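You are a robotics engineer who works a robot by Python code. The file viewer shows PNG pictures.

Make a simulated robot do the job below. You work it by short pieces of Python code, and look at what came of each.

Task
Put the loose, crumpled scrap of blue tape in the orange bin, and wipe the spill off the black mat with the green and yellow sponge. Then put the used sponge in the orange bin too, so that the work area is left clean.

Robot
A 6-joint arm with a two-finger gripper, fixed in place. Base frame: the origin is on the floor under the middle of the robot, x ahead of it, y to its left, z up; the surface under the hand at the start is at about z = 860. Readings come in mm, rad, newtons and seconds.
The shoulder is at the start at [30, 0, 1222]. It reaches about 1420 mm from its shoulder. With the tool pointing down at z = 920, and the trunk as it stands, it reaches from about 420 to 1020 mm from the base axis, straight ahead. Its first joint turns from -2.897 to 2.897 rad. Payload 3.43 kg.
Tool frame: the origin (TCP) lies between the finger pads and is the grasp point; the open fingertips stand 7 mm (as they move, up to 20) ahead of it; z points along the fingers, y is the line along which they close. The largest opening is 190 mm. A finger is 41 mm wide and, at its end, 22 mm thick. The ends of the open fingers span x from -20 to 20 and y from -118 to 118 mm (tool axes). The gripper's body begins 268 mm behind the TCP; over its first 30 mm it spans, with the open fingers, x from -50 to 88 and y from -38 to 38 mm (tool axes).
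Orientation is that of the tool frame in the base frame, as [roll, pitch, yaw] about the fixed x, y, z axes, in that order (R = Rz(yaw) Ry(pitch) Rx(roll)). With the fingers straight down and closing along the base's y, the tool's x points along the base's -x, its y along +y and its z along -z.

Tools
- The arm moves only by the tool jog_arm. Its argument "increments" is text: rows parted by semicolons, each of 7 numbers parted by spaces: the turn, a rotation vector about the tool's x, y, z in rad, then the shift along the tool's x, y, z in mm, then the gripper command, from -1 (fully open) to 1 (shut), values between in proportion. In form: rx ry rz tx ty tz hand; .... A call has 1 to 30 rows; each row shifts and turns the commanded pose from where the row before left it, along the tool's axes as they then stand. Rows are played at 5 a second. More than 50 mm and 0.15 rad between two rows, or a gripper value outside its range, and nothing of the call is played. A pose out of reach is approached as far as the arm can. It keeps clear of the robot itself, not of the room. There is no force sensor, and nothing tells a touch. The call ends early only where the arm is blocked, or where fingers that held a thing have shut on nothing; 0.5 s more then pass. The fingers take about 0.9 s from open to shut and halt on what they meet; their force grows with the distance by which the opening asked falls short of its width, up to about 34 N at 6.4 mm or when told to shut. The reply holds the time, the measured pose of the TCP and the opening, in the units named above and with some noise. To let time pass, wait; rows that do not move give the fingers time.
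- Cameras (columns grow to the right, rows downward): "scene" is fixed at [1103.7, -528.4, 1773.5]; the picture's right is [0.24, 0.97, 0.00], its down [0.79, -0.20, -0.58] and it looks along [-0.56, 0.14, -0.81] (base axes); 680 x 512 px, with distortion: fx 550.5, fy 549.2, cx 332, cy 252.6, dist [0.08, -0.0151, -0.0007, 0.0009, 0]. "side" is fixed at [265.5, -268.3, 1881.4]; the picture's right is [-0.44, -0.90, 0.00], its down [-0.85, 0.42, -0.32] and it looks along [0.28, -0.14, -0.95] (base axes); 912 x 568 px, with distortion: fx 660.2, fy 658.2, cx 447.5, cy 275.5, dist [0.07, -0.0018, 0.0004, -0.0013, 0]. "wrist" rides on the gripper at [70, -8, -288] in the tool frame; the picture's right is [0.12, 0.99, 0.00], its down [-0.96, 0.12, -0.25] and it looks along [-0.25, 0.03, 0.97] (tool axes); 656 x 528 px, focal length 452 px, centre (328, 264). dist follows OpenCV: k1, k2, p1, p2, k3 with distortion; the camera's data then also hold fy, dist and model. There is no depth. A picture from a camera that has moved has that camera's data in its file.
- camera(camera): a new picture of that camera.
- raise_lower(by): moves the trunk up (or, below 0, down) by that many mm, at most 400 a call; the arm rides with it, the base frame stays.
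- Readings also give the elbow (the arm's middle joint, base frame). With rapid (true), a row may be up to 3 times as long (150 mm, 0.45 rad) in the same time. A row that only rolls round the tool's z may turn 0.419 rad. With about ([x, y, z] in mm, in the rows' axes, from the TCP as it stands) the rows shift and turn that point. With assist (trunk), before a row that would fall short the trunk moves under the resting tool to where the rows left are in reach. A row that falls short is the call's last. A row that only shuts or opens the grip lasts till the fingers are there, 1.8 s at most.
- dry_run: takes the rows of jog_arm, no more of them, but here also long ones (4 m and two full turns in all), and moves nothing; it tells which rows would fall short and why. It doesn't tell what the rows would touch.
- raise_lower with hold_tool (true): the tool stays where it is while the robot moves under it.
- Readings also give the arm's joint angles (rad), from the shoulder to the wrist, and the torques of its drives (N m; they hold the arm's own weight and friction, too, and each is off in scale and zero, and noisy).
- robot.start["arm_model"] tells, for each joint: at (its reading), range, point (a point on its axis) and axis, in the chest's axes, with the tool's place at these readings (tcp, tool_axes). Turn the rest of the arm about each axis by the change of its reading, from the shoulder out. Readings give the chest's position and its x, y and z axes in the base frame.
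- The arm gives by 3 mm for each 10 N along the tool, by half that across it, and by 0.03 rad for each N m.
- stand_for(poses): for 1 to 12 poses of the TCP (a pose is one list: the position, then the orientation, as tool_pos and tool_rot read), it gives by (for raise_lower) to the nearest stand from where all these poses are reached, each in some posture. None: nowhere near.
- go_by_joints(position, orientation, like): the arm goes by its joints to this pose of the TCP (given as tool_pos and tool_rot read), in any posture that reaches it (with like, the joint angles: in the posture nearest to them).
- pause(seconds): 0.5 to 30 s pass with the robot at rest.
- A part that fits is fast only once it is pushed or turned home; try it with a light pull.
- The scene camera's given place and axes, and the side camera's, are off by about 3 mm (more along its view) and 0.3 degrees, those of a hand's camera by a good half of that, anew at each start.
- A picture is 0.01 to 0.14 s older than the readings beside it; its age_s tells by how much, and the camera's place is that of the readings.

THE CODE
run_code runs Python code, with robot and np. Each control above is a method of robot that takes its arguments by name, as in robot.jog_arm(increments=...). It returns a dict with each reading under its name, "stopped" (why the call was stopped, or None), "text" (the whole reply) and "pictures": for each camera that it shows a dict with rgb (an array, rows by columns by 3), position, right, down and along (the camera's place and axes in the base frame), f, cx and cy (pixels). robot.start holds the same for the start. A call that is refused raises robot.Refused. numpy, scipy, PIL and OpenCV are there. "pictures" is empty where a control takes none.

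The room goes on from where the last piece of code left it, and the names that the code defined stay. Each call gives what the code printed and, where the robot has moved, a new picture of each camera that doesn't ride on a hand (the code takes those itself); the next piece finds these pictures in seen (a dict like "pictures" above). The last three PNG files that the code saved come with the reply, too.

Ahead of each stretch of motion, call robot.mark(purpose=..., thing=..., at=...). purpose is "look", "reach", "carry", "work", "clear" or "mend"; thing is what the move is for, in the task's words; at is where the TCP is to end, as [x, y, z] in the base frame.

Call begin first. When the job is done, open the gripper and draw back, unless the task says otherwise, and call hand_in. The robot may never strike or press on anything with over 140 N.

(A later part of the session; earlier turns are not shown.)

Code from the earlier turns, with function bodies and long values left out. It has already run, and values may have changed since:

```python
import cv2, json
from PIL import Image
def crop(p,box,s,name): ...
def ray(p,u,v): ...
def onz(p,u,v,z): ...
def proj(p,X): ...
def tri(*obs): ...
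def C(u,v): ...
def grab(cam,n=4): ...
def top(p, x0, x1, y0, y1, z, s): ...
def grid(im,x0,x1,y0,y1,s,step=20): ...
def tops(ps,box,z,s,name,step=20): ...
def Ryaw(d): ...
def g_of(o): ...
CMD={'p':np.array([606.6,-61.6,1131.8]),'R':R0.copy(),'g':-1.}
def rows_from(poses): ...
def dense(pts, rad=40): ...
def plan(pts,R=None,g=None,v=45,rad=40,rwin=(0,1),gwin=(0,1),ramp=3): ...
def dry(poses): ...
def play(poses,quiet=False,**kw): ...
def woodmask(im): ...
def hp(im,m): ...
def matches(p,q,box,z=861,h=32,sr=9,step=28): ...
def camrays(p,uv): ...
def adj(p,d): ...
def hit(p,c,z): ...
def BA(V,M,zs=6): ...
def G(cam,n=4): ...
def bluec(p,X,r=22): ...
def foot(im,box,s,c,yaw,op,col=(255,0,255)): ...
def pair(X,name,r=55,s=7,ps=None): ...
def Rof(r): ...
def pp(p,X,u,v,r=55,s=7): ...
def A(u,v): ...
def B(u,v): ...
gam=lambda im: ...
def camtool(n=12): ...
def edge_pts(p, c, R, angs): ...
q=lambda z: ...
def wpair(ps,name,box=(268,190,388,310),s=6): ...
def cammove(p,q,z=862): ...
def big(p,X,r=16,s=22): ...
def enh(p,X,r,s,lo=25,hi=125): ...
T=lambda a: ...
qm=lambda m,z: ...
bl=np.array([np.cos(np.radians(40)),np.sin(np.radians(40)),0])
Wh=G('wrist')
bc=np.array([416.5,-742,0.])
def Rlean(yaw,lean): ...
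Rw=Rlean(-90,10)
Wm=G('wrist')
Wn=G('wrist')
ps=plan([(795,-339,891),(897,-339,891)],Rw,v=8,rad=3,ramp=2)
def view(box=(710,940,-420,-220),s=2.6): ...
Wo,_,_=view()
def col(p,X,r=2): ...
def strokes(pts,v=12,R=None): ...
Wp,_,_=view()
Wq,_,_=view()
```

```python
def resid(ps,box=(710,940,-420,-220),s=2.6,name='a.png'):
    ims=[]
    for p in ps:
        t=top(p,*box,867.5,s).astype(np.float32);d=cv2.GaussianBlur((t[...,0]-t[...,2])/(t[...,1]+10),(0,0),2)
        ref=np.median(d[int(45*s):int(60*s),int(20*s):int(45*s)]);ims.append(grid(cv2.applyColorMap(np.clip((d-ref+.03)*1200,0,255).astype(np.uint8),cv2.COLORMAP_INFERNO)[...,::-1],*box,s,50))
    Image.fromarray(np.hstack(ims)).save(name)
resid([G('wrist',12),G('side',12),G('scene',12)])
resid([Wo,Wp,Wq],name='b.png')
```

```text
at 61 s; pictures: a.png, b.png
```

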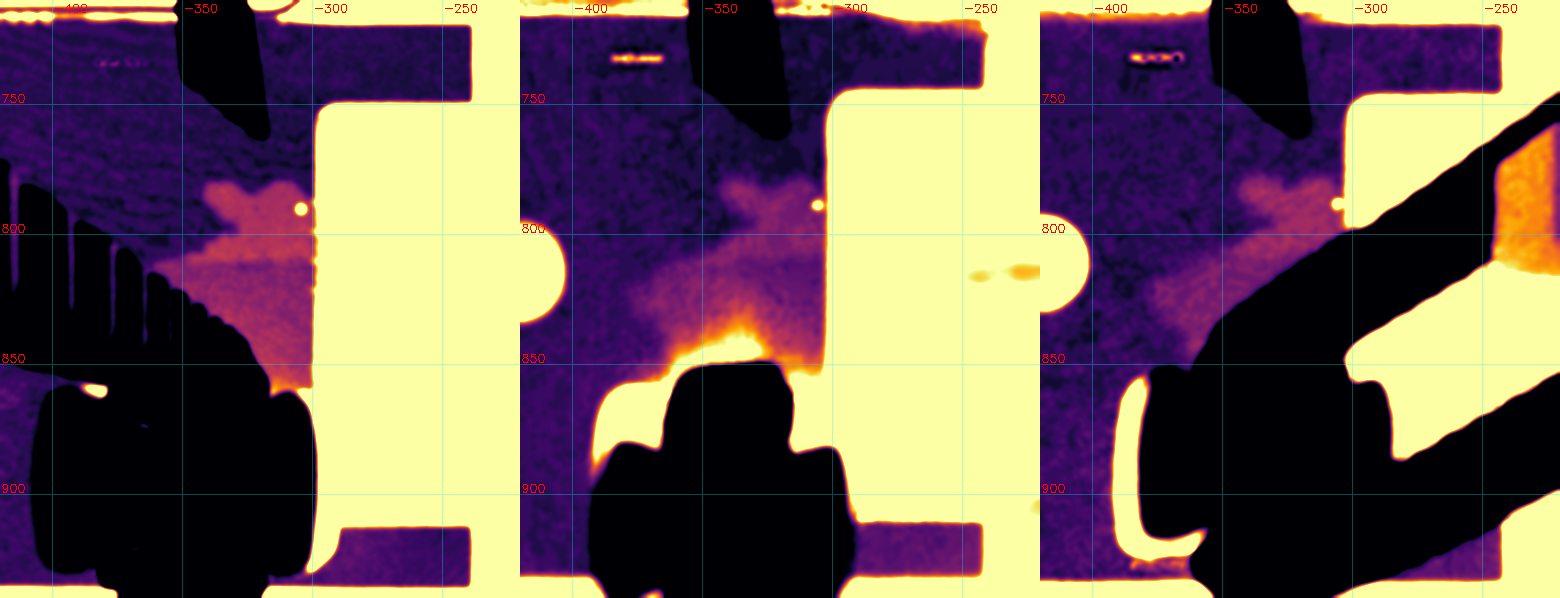

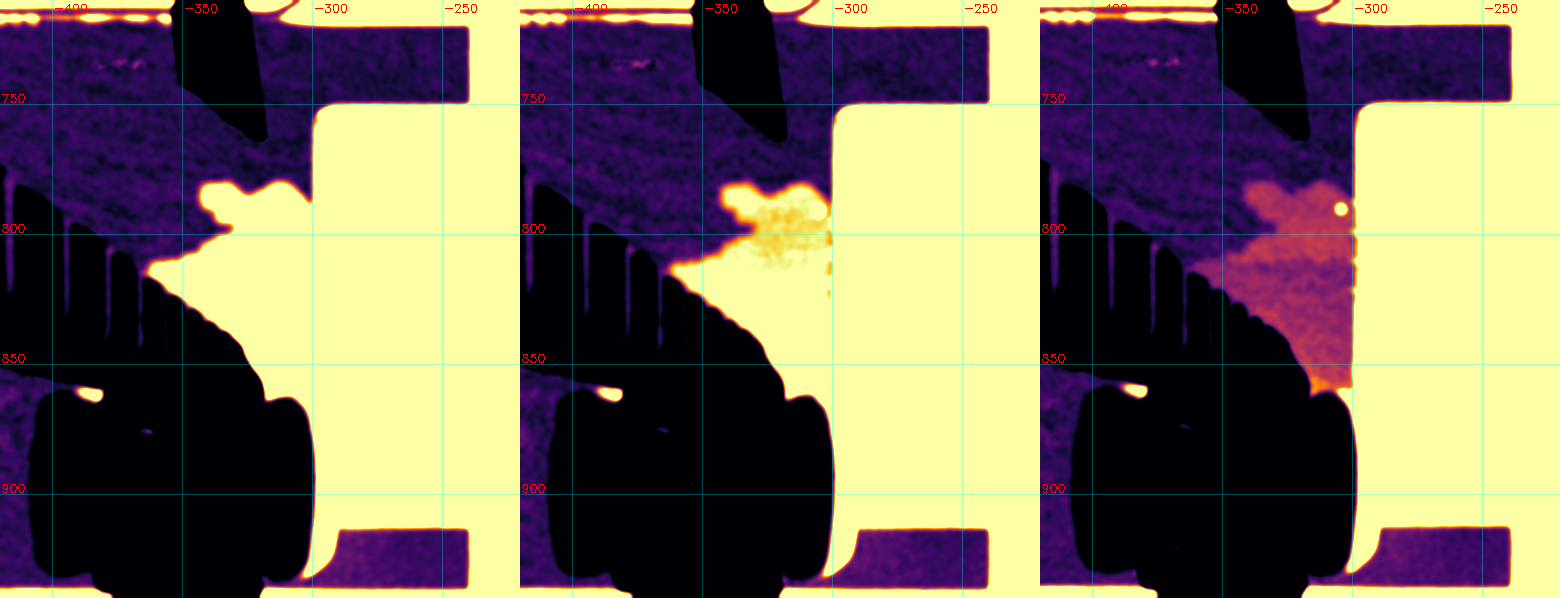

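```python
robot.mark(purpose='work',thing='spill on the black mat',at=[797,-245,899])
ps=strokes([(781,-339,889)],v=12)
keep=dict(CMD);CMD['p']=ps[-1][0]
ps+=plan([(782,-336,908),(797,-247,908),(797,-245,899)],v=25,rad=12,ramp=2);CMD.update(keep)
r=play(ps)
Wr,sd,sc=view();wpair([Wm,Wr],'c.png',box=(228,150,428,350),s=4)
```

```text
cmd [ 797. -245.  899.] stopped None
t: 65.1
tool_pos: [797.2, -244.8, 900.6]
tool_rot: [-3.138, 0.174, 1.564]
opening: 42.8
joint angles: [0.223, 0.822, 0.0, 1.518, -0.241, 0.782, 1.524]
joint torques: [0.98, -59.72, -0.63, -19.16, -0.37, -0.45, -0.49]
elbow: [469.0, -99.9, 1577.3]
joints allow a turn about the tool's z of: [1.396, -4.538]
trunk travel left (down, up): [-199.0, 241.0]
chest position: [1.2, 0.3, 1221.7]
chest axes: [[1.0, 0.0, -0.0008], [0.0, 1.0, 0.0], [0.0008, 0.0, 1.0]]
at 65 s; pictures: scene, side, a.png, b.png, c.png
```

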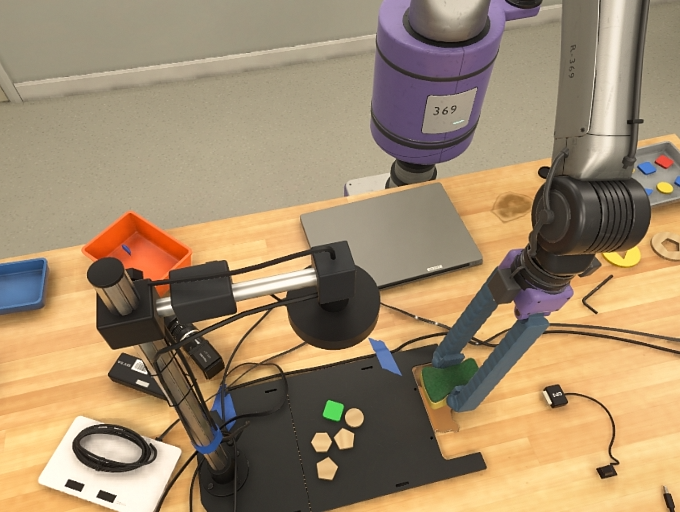

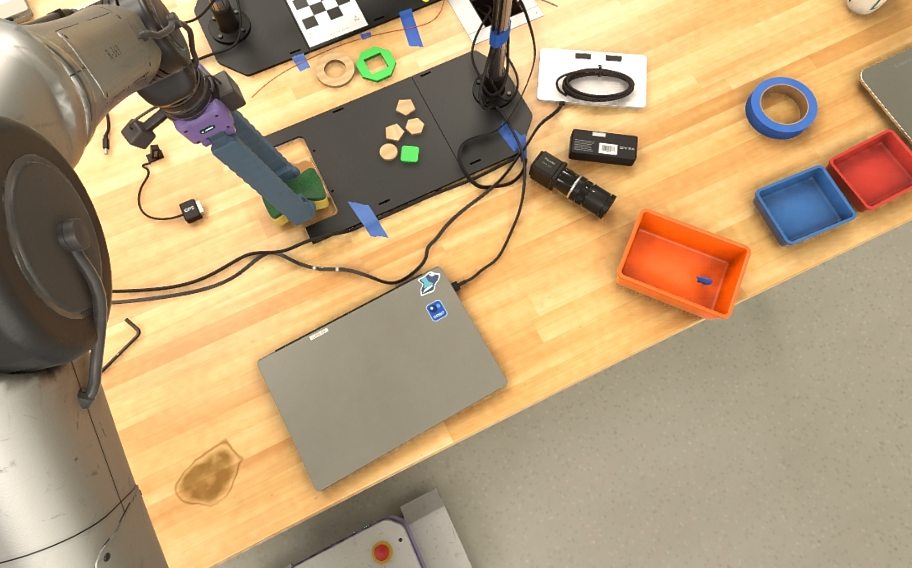

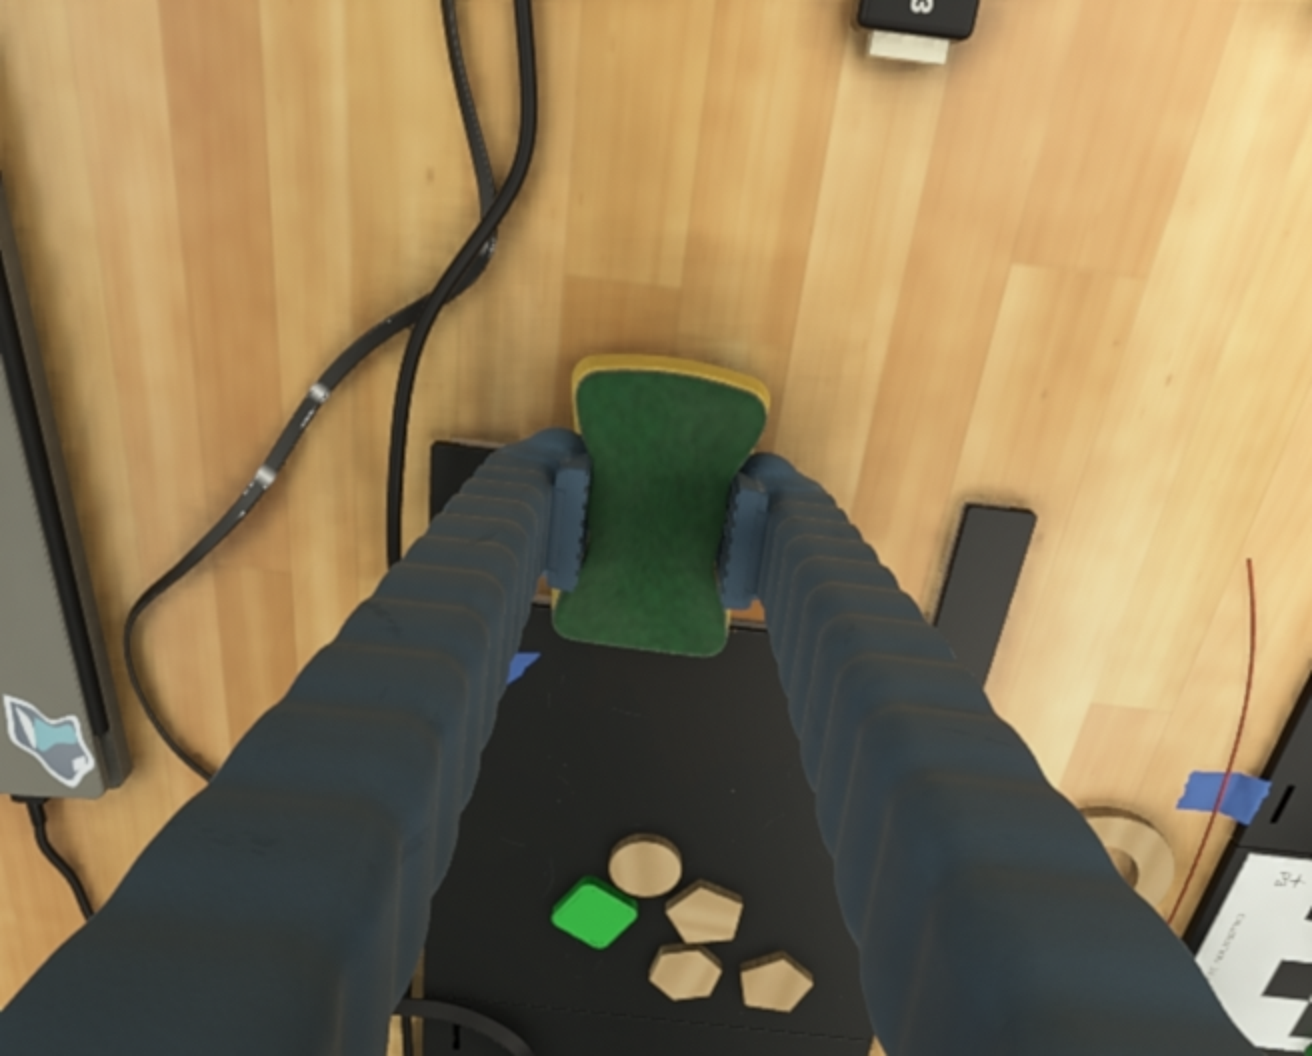

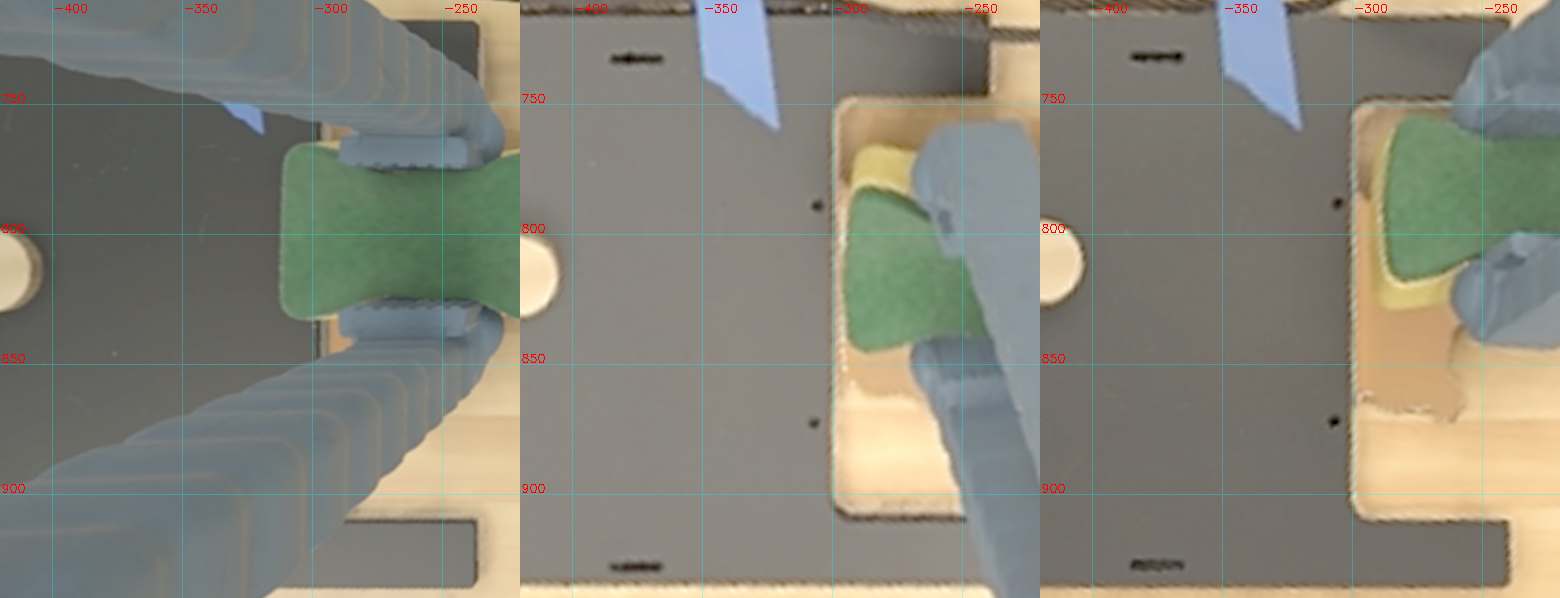

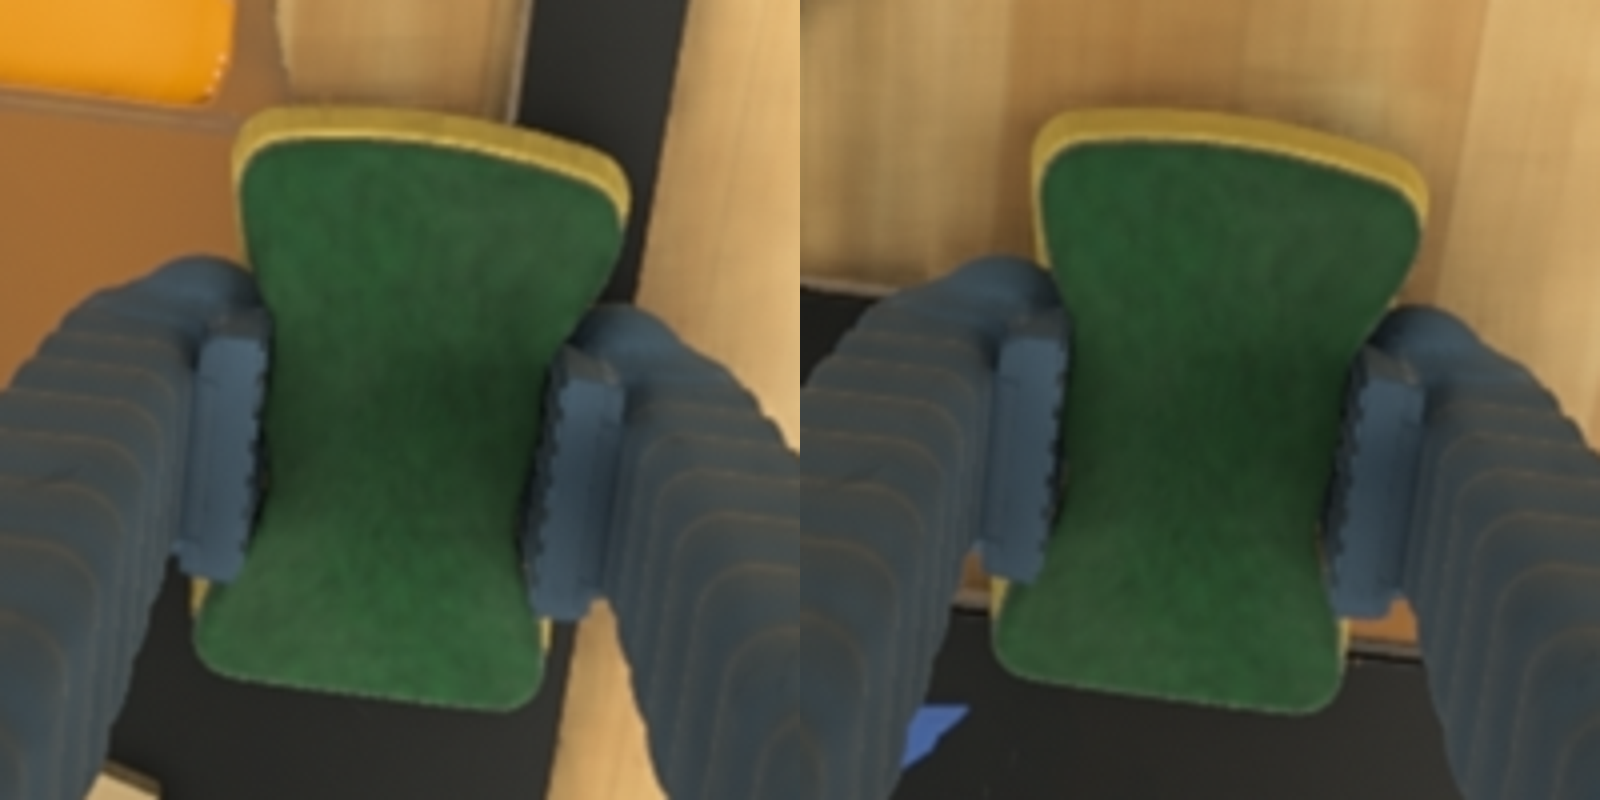

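```python
resid([G('wrist',8),G('side',12),G('scene',12)],name='c.png')
robot.mark(purpose='work',thing='spill in the notch of the black mat',at=[790,-251.5,885])
ps=plan([(792,-247,885.5),(790,-251.5,885)],v=6,rad=2,ramp=2)
keep=dict(CMD);CMD['p']=ps[-1][0]
ps+=strokes([(867,-251.5,885),(790,-251.5,885)],v=8);CMD.update(keep);print(len(ps))
r=play(ps)
Ws,sd,sc=view(box=(710,940,-370,-170))
```

```text
29
cmd [ 790.  -251.5  885. ] stopped None
t: 71.1
tool_pos: [793.3, -251.4, 886.7]
tool_rot: [3.137, 0.172, 1.567]
opening: 43.2
joint angles: [0.232, 0.826, 0.0, 1.546, -0.248, 0.742, 1.522]
joint torques: [2.15, -53.85, -0.42, -13.74, -0.2, 1.07, -0.49]
elbow: [466.3, -104.0, 1576.6]
joints allow a turn about the tool's z of: [1.396, -4.538]
trunk travel left (down, up): [-199.0, 241.0]
chest position: [1.4, 0.4, 1221.7]
chest axes: [[1.0, 0.0, -0.001], [0.0, 1.0, -0.0001], [0.001, 0.0001, 1.0]]
at 71 s; pictures: scene, side, c.png, a.png, b.png
```

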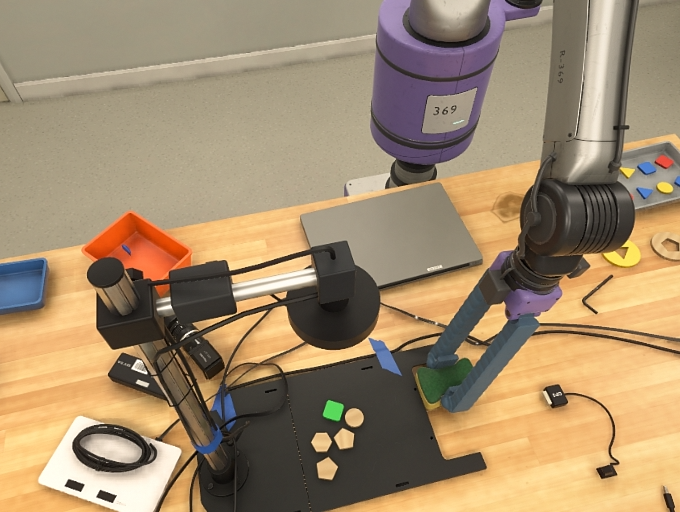

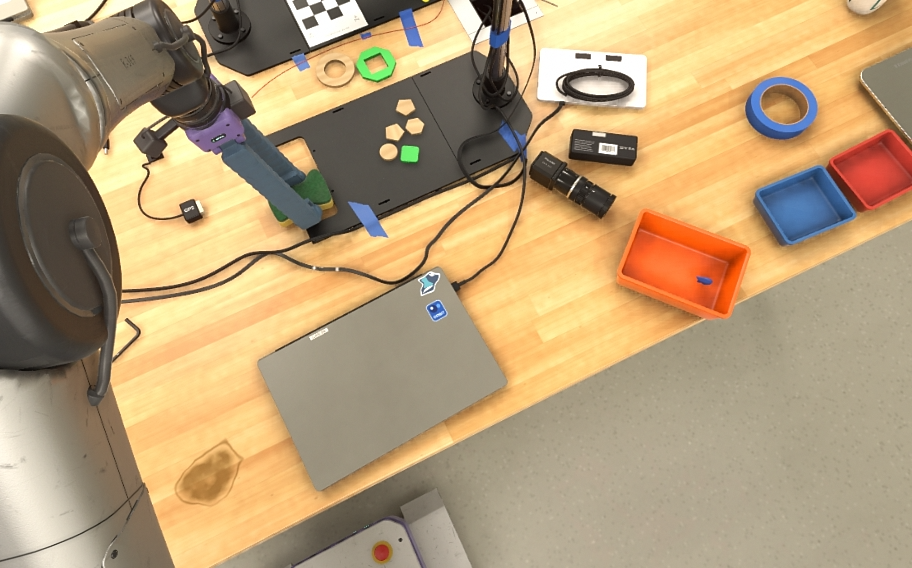

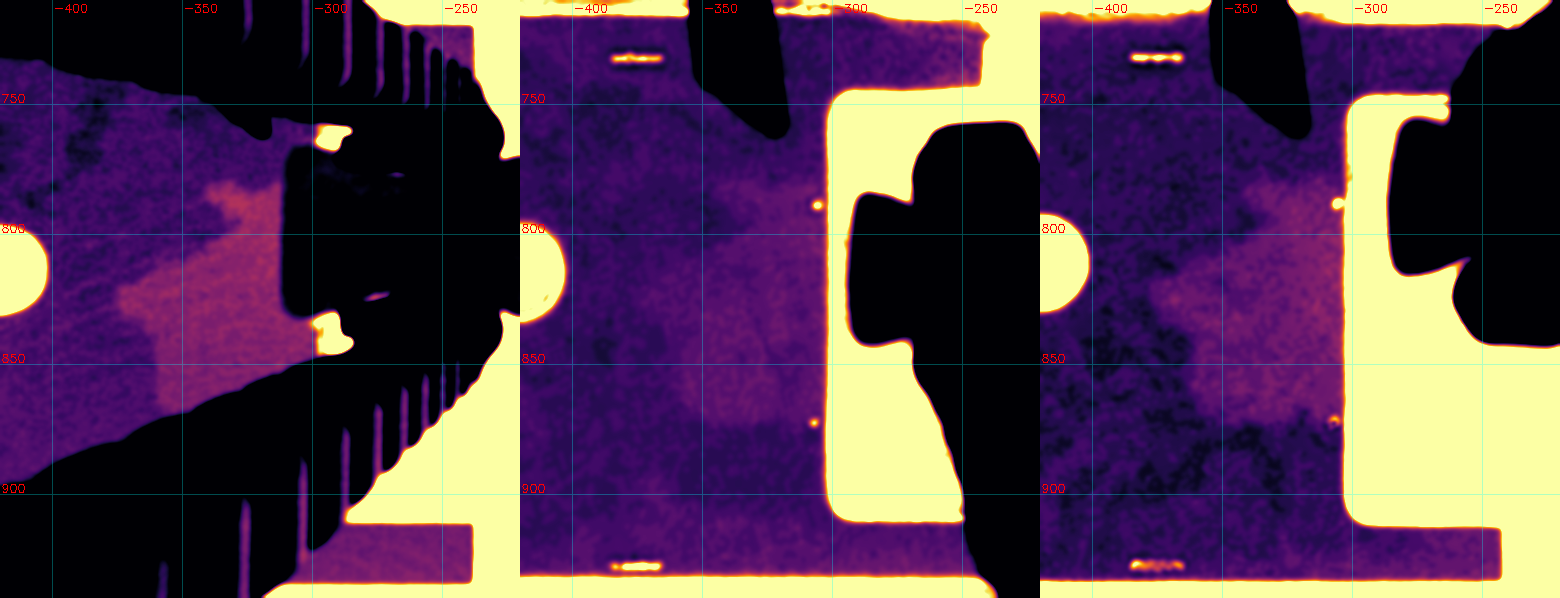

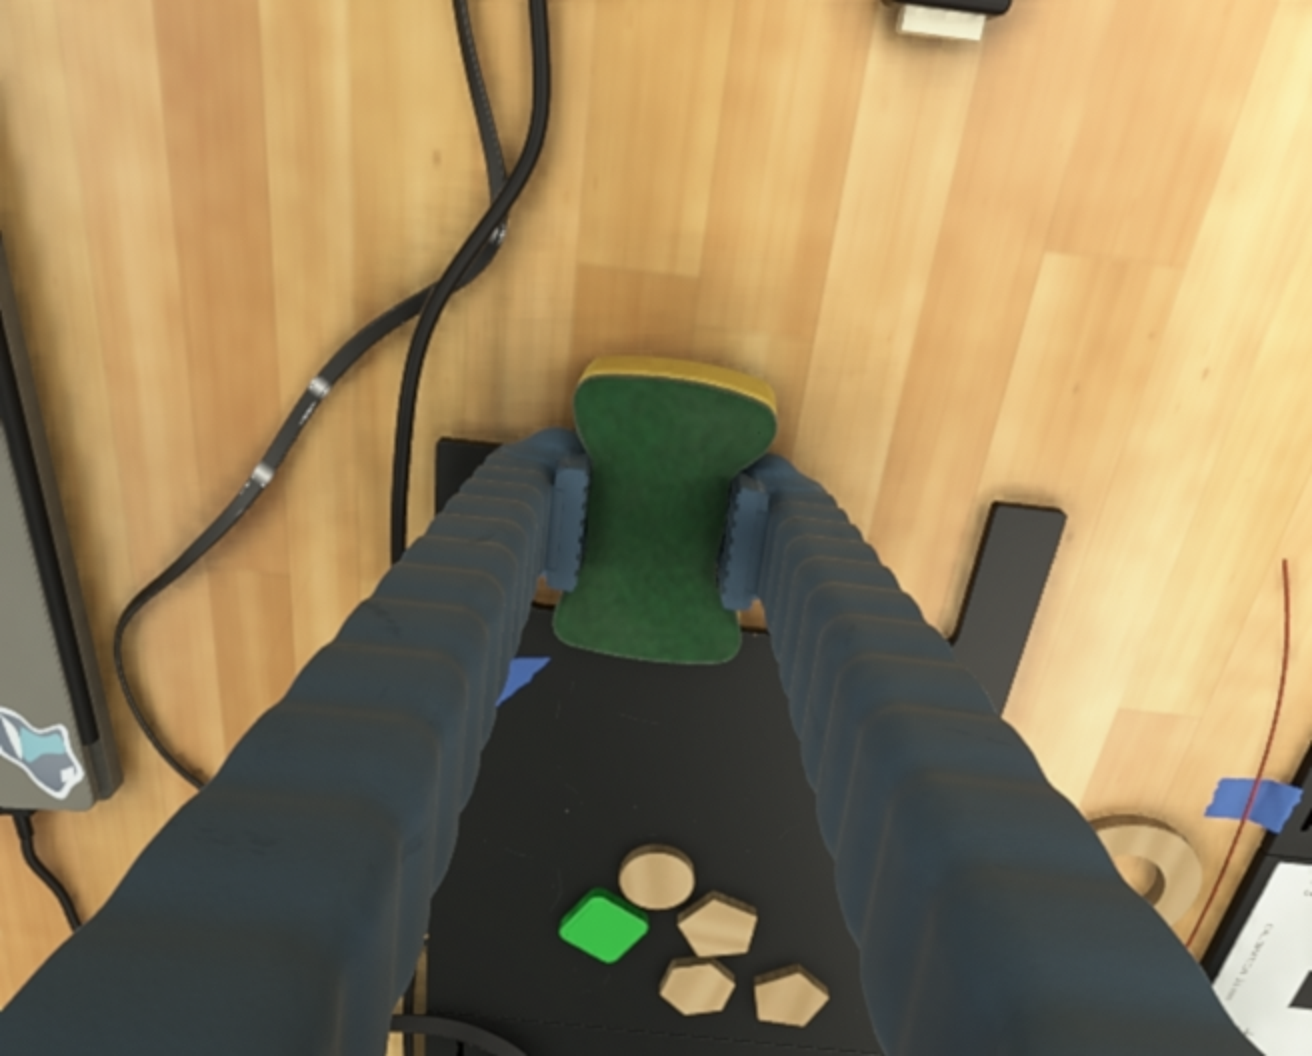

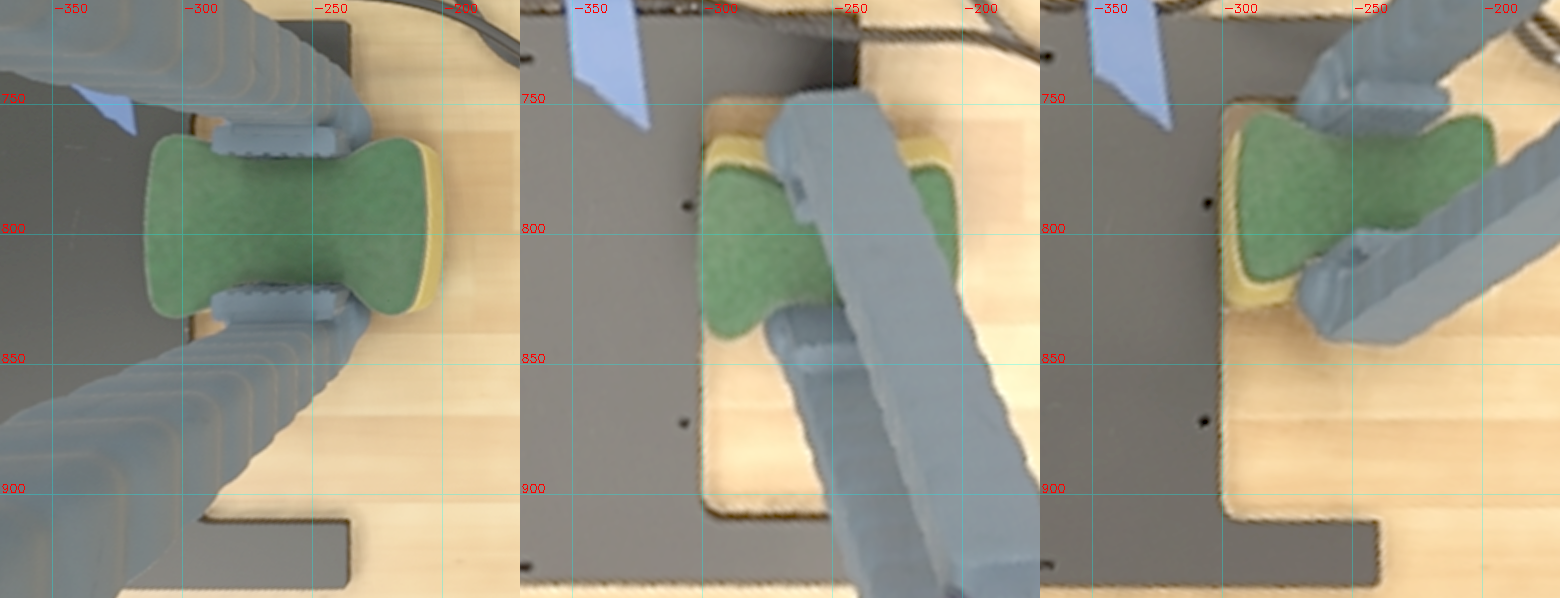

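```python
def woodres(ps,box=(735,925,-310,-170),s=4,name='b.png'):
    ims=[]
    for p in ps:
        t=top(p,*box,862,s);f=t.astype(np.float32);d=cv2.GaussianBlur(np.log((f[...,0]+5)/(f[...,2]+5)),(0,0),2)
        d=d-np.median(d[:,-int(25*s):],1,keepdims=True)
        ims+= [grid(t,*box,s,50),grid(cv2.applyColorMap(np.clip((d+.08)*900,0,255).astype(np.uint8),cv2.COLORMAP_INFERNO)[...,::-1],*box,s,50)]
    Image.fromarray(np.hstack(ims)).save(name)
sc=G('scene',12);resid([G('wrist',8),G('side',12),sc]);woodres([sc])
```

```text
at 71 s; pictures: a.png, b.png
```

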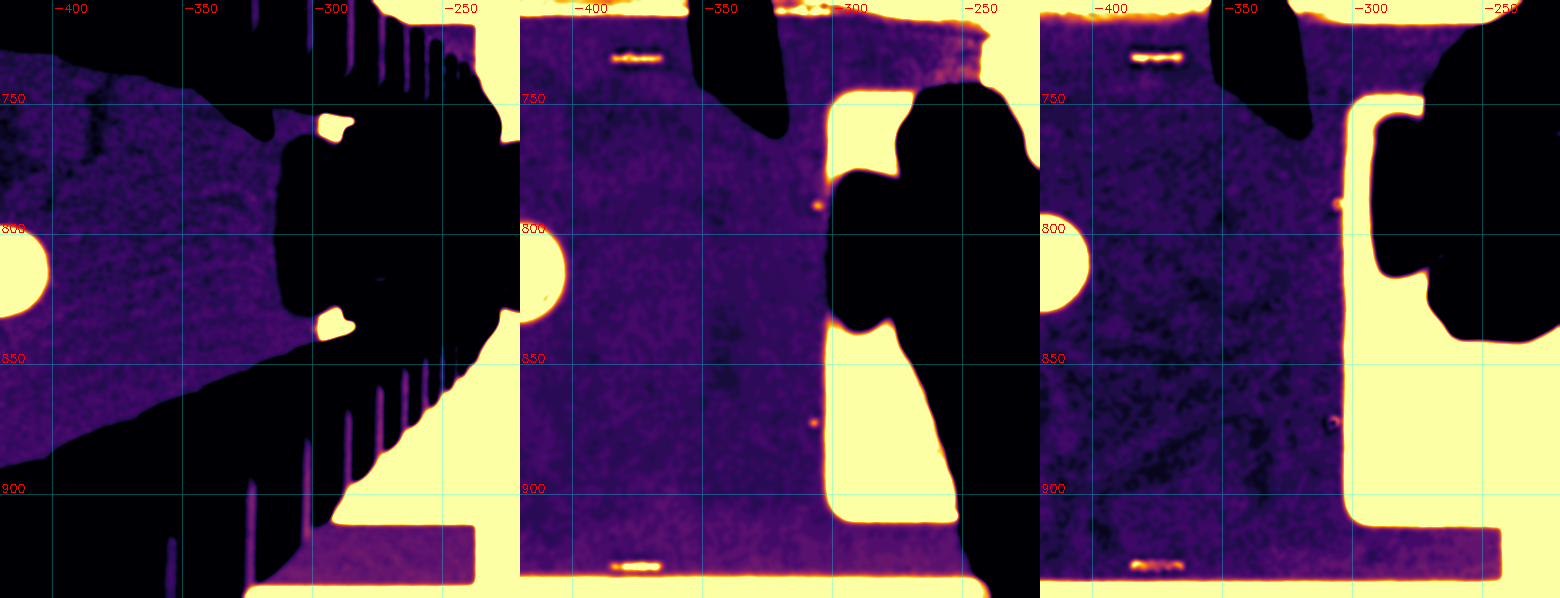

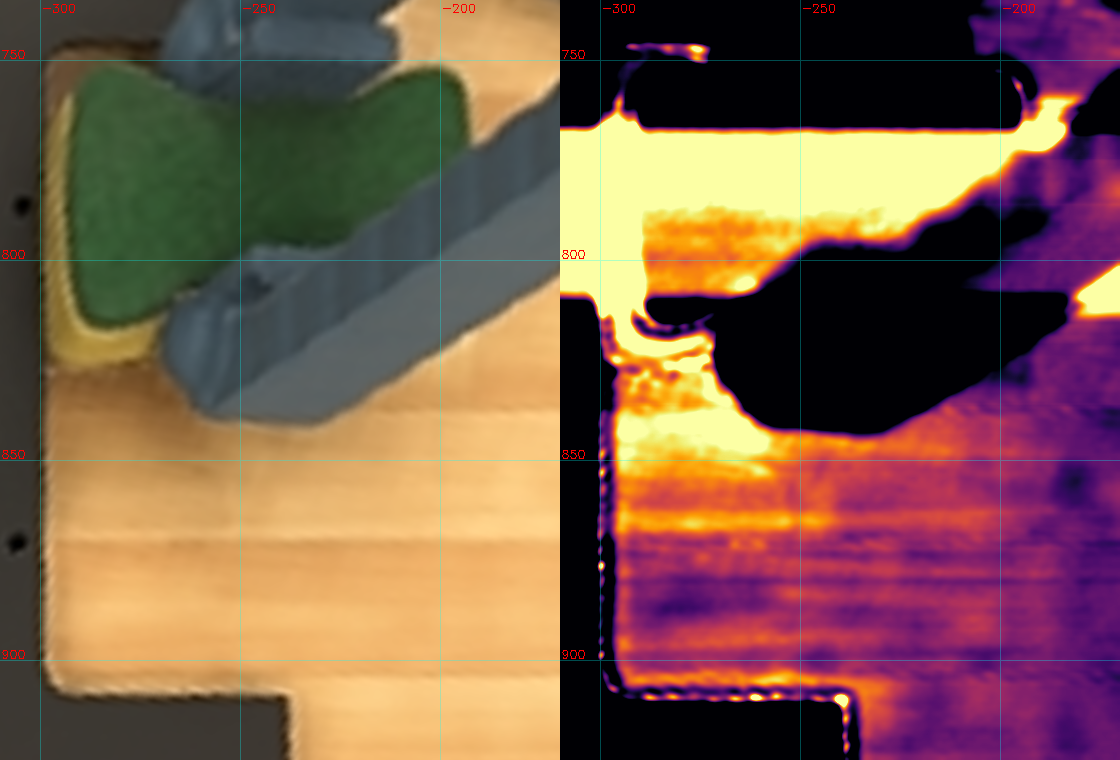

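```python
robot.mark(purpose='work',thing='spill in the notch of the black mat',at=[868,-252,885.5])
r=play(strokes([(783,-252,886),(868,-252,885.5)],v=9))
Wt=G('wrist',8);sd=G('side',8);sc=G('scene',8)
crop(Wt,(60,130,440,370),4,'a.png')
box=(735,925,-330,-200);tops([Wt,sd,sc],box,863,4,'b.png',50)
```

```text
cmd [ 868.  -252.   885.5] stopped None
t: 74.0
tool_pos: [868.3, -251.1, 888.1]
tool_rot: [-3.135, 0.171, 1.568]
opening: 43.2
joint angles: [0.213, 0.942, 0.0, 1.269, -0.213, 0.911, 1.492]
joint torques: [-0.48, -62.88, -0.48, -21.68, -0.35, -1.71, -0.44]
elbow: [506.0, -106.0, 1518.6]
joints allow a turn about the tool's z of: [1.396, -4.363]
trunk travel left (down, up): [-199.0, 241.0]
chest position: [1.2, 0.4, 1221.7]
chest axes: [[1.0, 0.0, -0.0008], [0.0, 1.0, 0.0], [0.0008, 0.0, 1.0]]
at 74 s; pictures: scene, side, a.png, b.png
```

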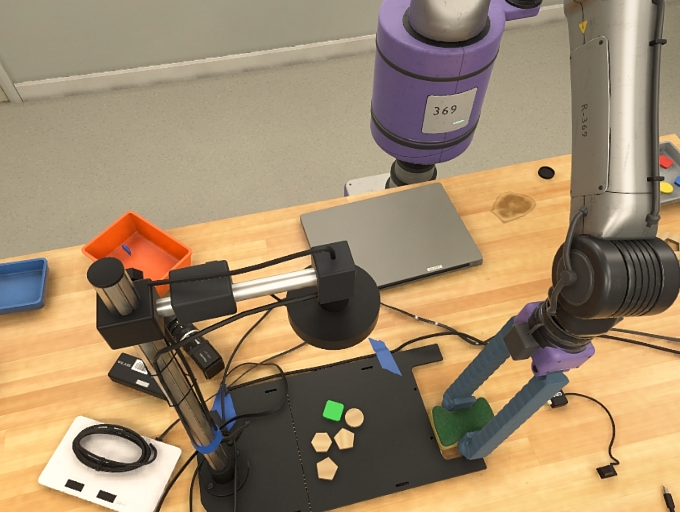

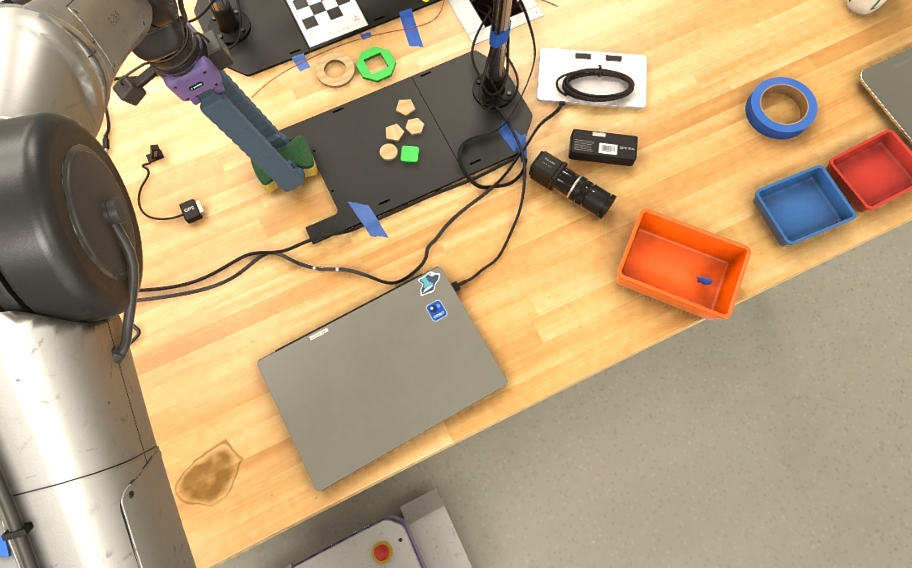

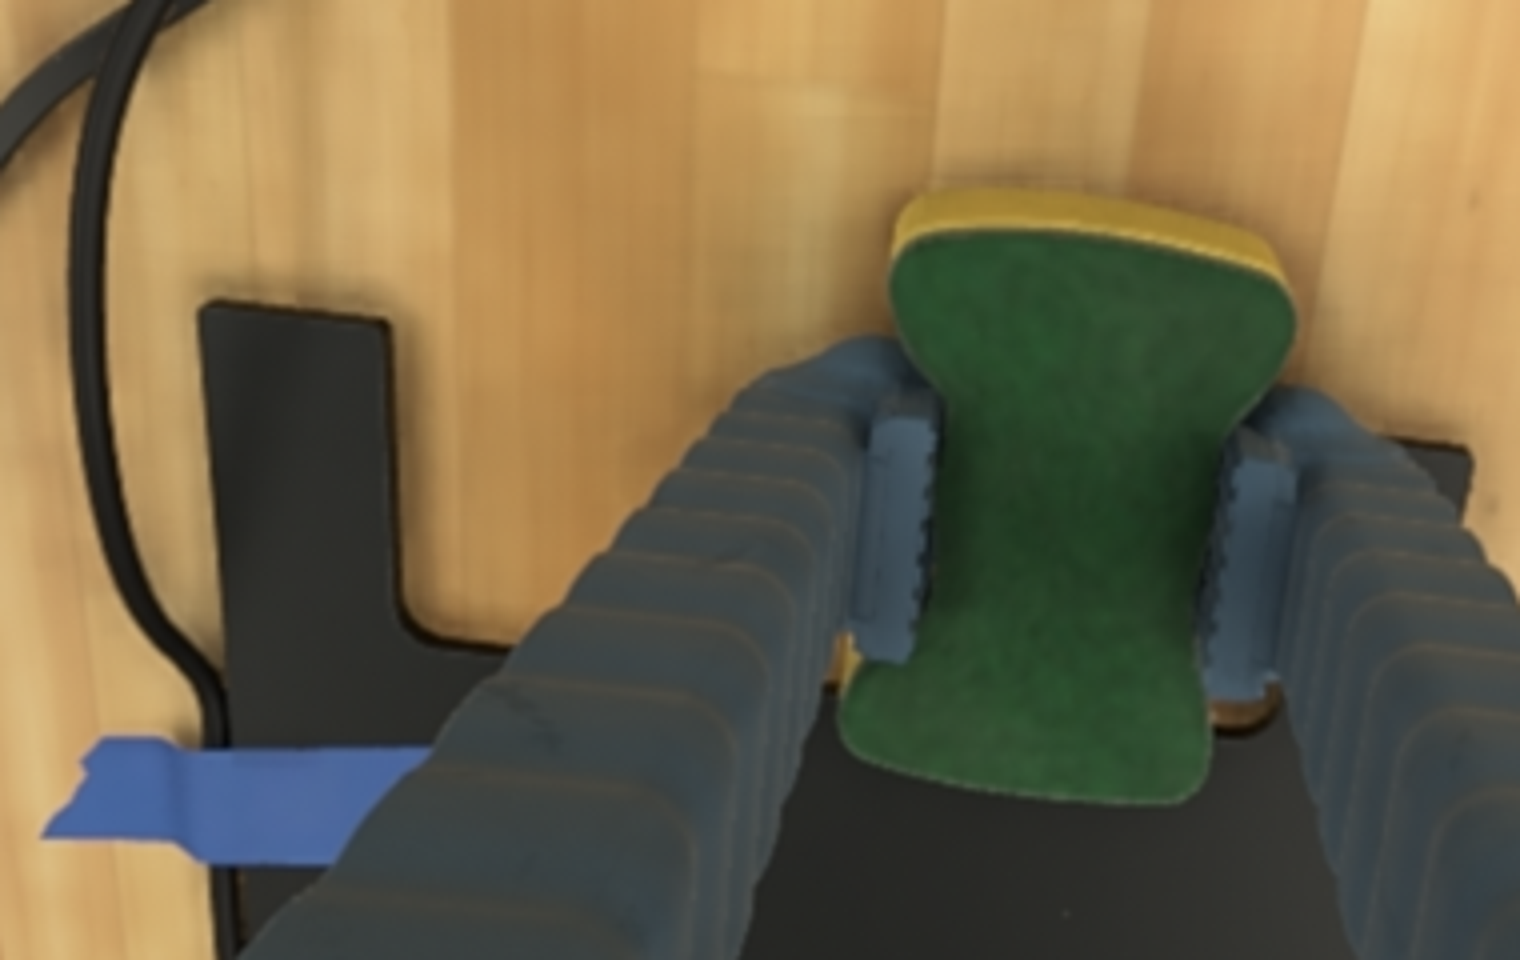

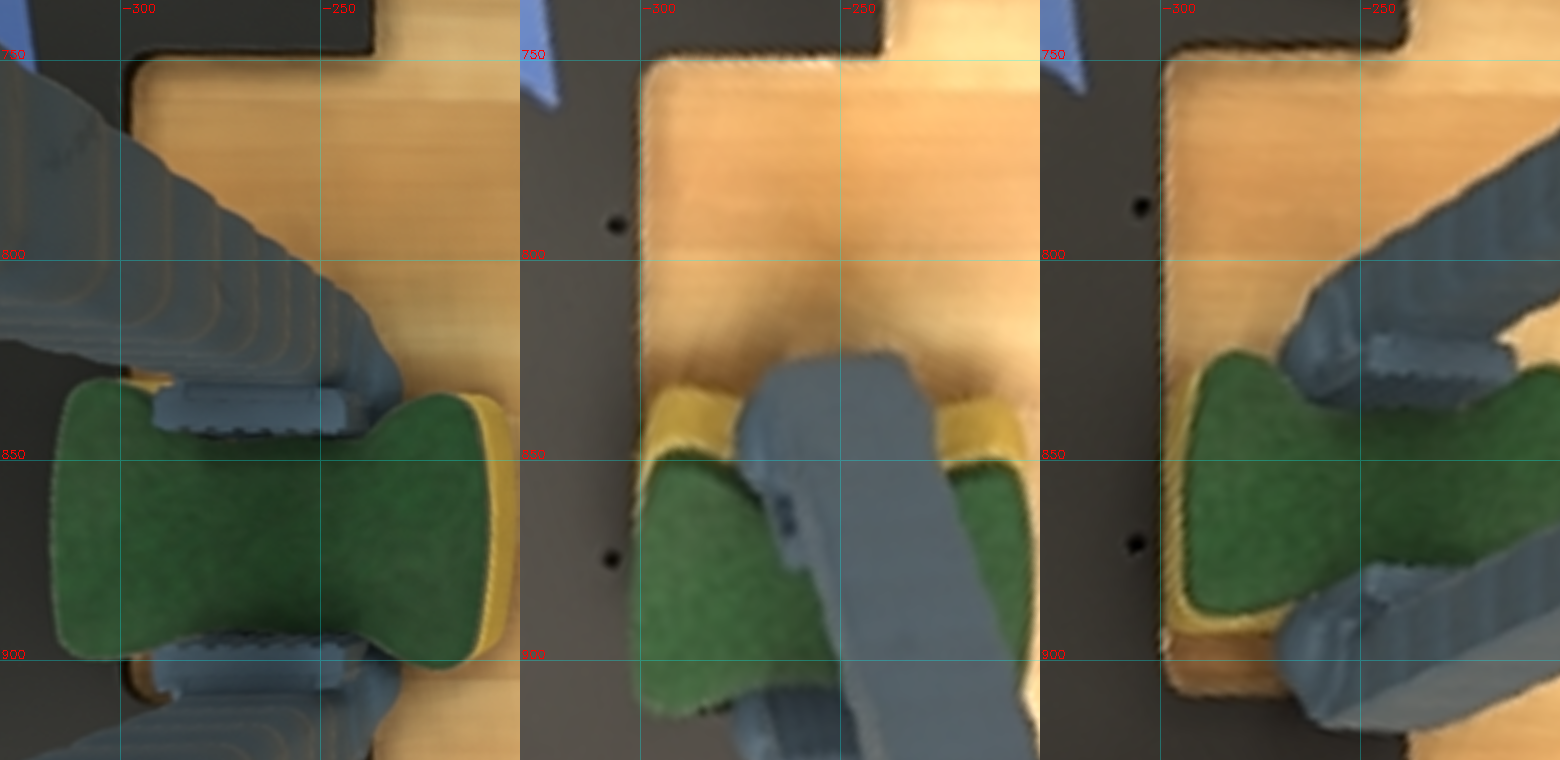

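```python
Rb=Rlean(-49.7,10);bp=bc+5*bl
ps=plan([(868,-248,975),(630,-340,995),bp+[0,0,1005],bp+[0,0,960]],Rb,rad=[60,170,40],rwin=(.3,.85))
print(len(ps),dry(ps),min(np.linalg.norm((p_-415*R_[:,2])[:2]-[833,-460]) for p_,R_,g_ in ps))
robot.mark(purpose='carry',thing='used sponge',at=list(bp+[0,0,914]))
r=play(ps)
Wu=G('wrist');crop(Wu,(128,80,528,440),3,'a.png')
tops([Wu,Wh],(290,540,-870,-620),917,3,'b.png')
sd=G('side',8);sc=G('scene',8);tops([sd,sc],(710,940,-420,-170),865,3,'c.png',50)
```

```text
21 every row is in reach 252.0479166885209
cmd [ 420.3 -738.8  960. ] stopped None
t: 78.7
tool_pos: [418.2, -737.1, 960.0]
tool_rot: [3.14, 0.172, 2.269]
opening: 42.8
joint angles: [1.105, 0.721, 0.0, 1.567, 0.061, 0.688, -0.278]
joint torques: [0.3, -56.68, -0.37, -21.16, -0.09, -0.67, -0.45]
elbow: [213.4, -363.1, 1617.8]
joints allow a turn about the tool's z of: [3.316, -2.618]
trunk travel left (down, up): [-199.0, 241.0]
chest position: [0.7, 0.4, 1221.7]
chest axes: [[1.0, 0.0, -0.0004], [0.0, 1.0, -0.0001], [0.0004, 0.0001, 1.0]]
at 79 s; pictures: scene, side, a.png, b.png, c.png
```

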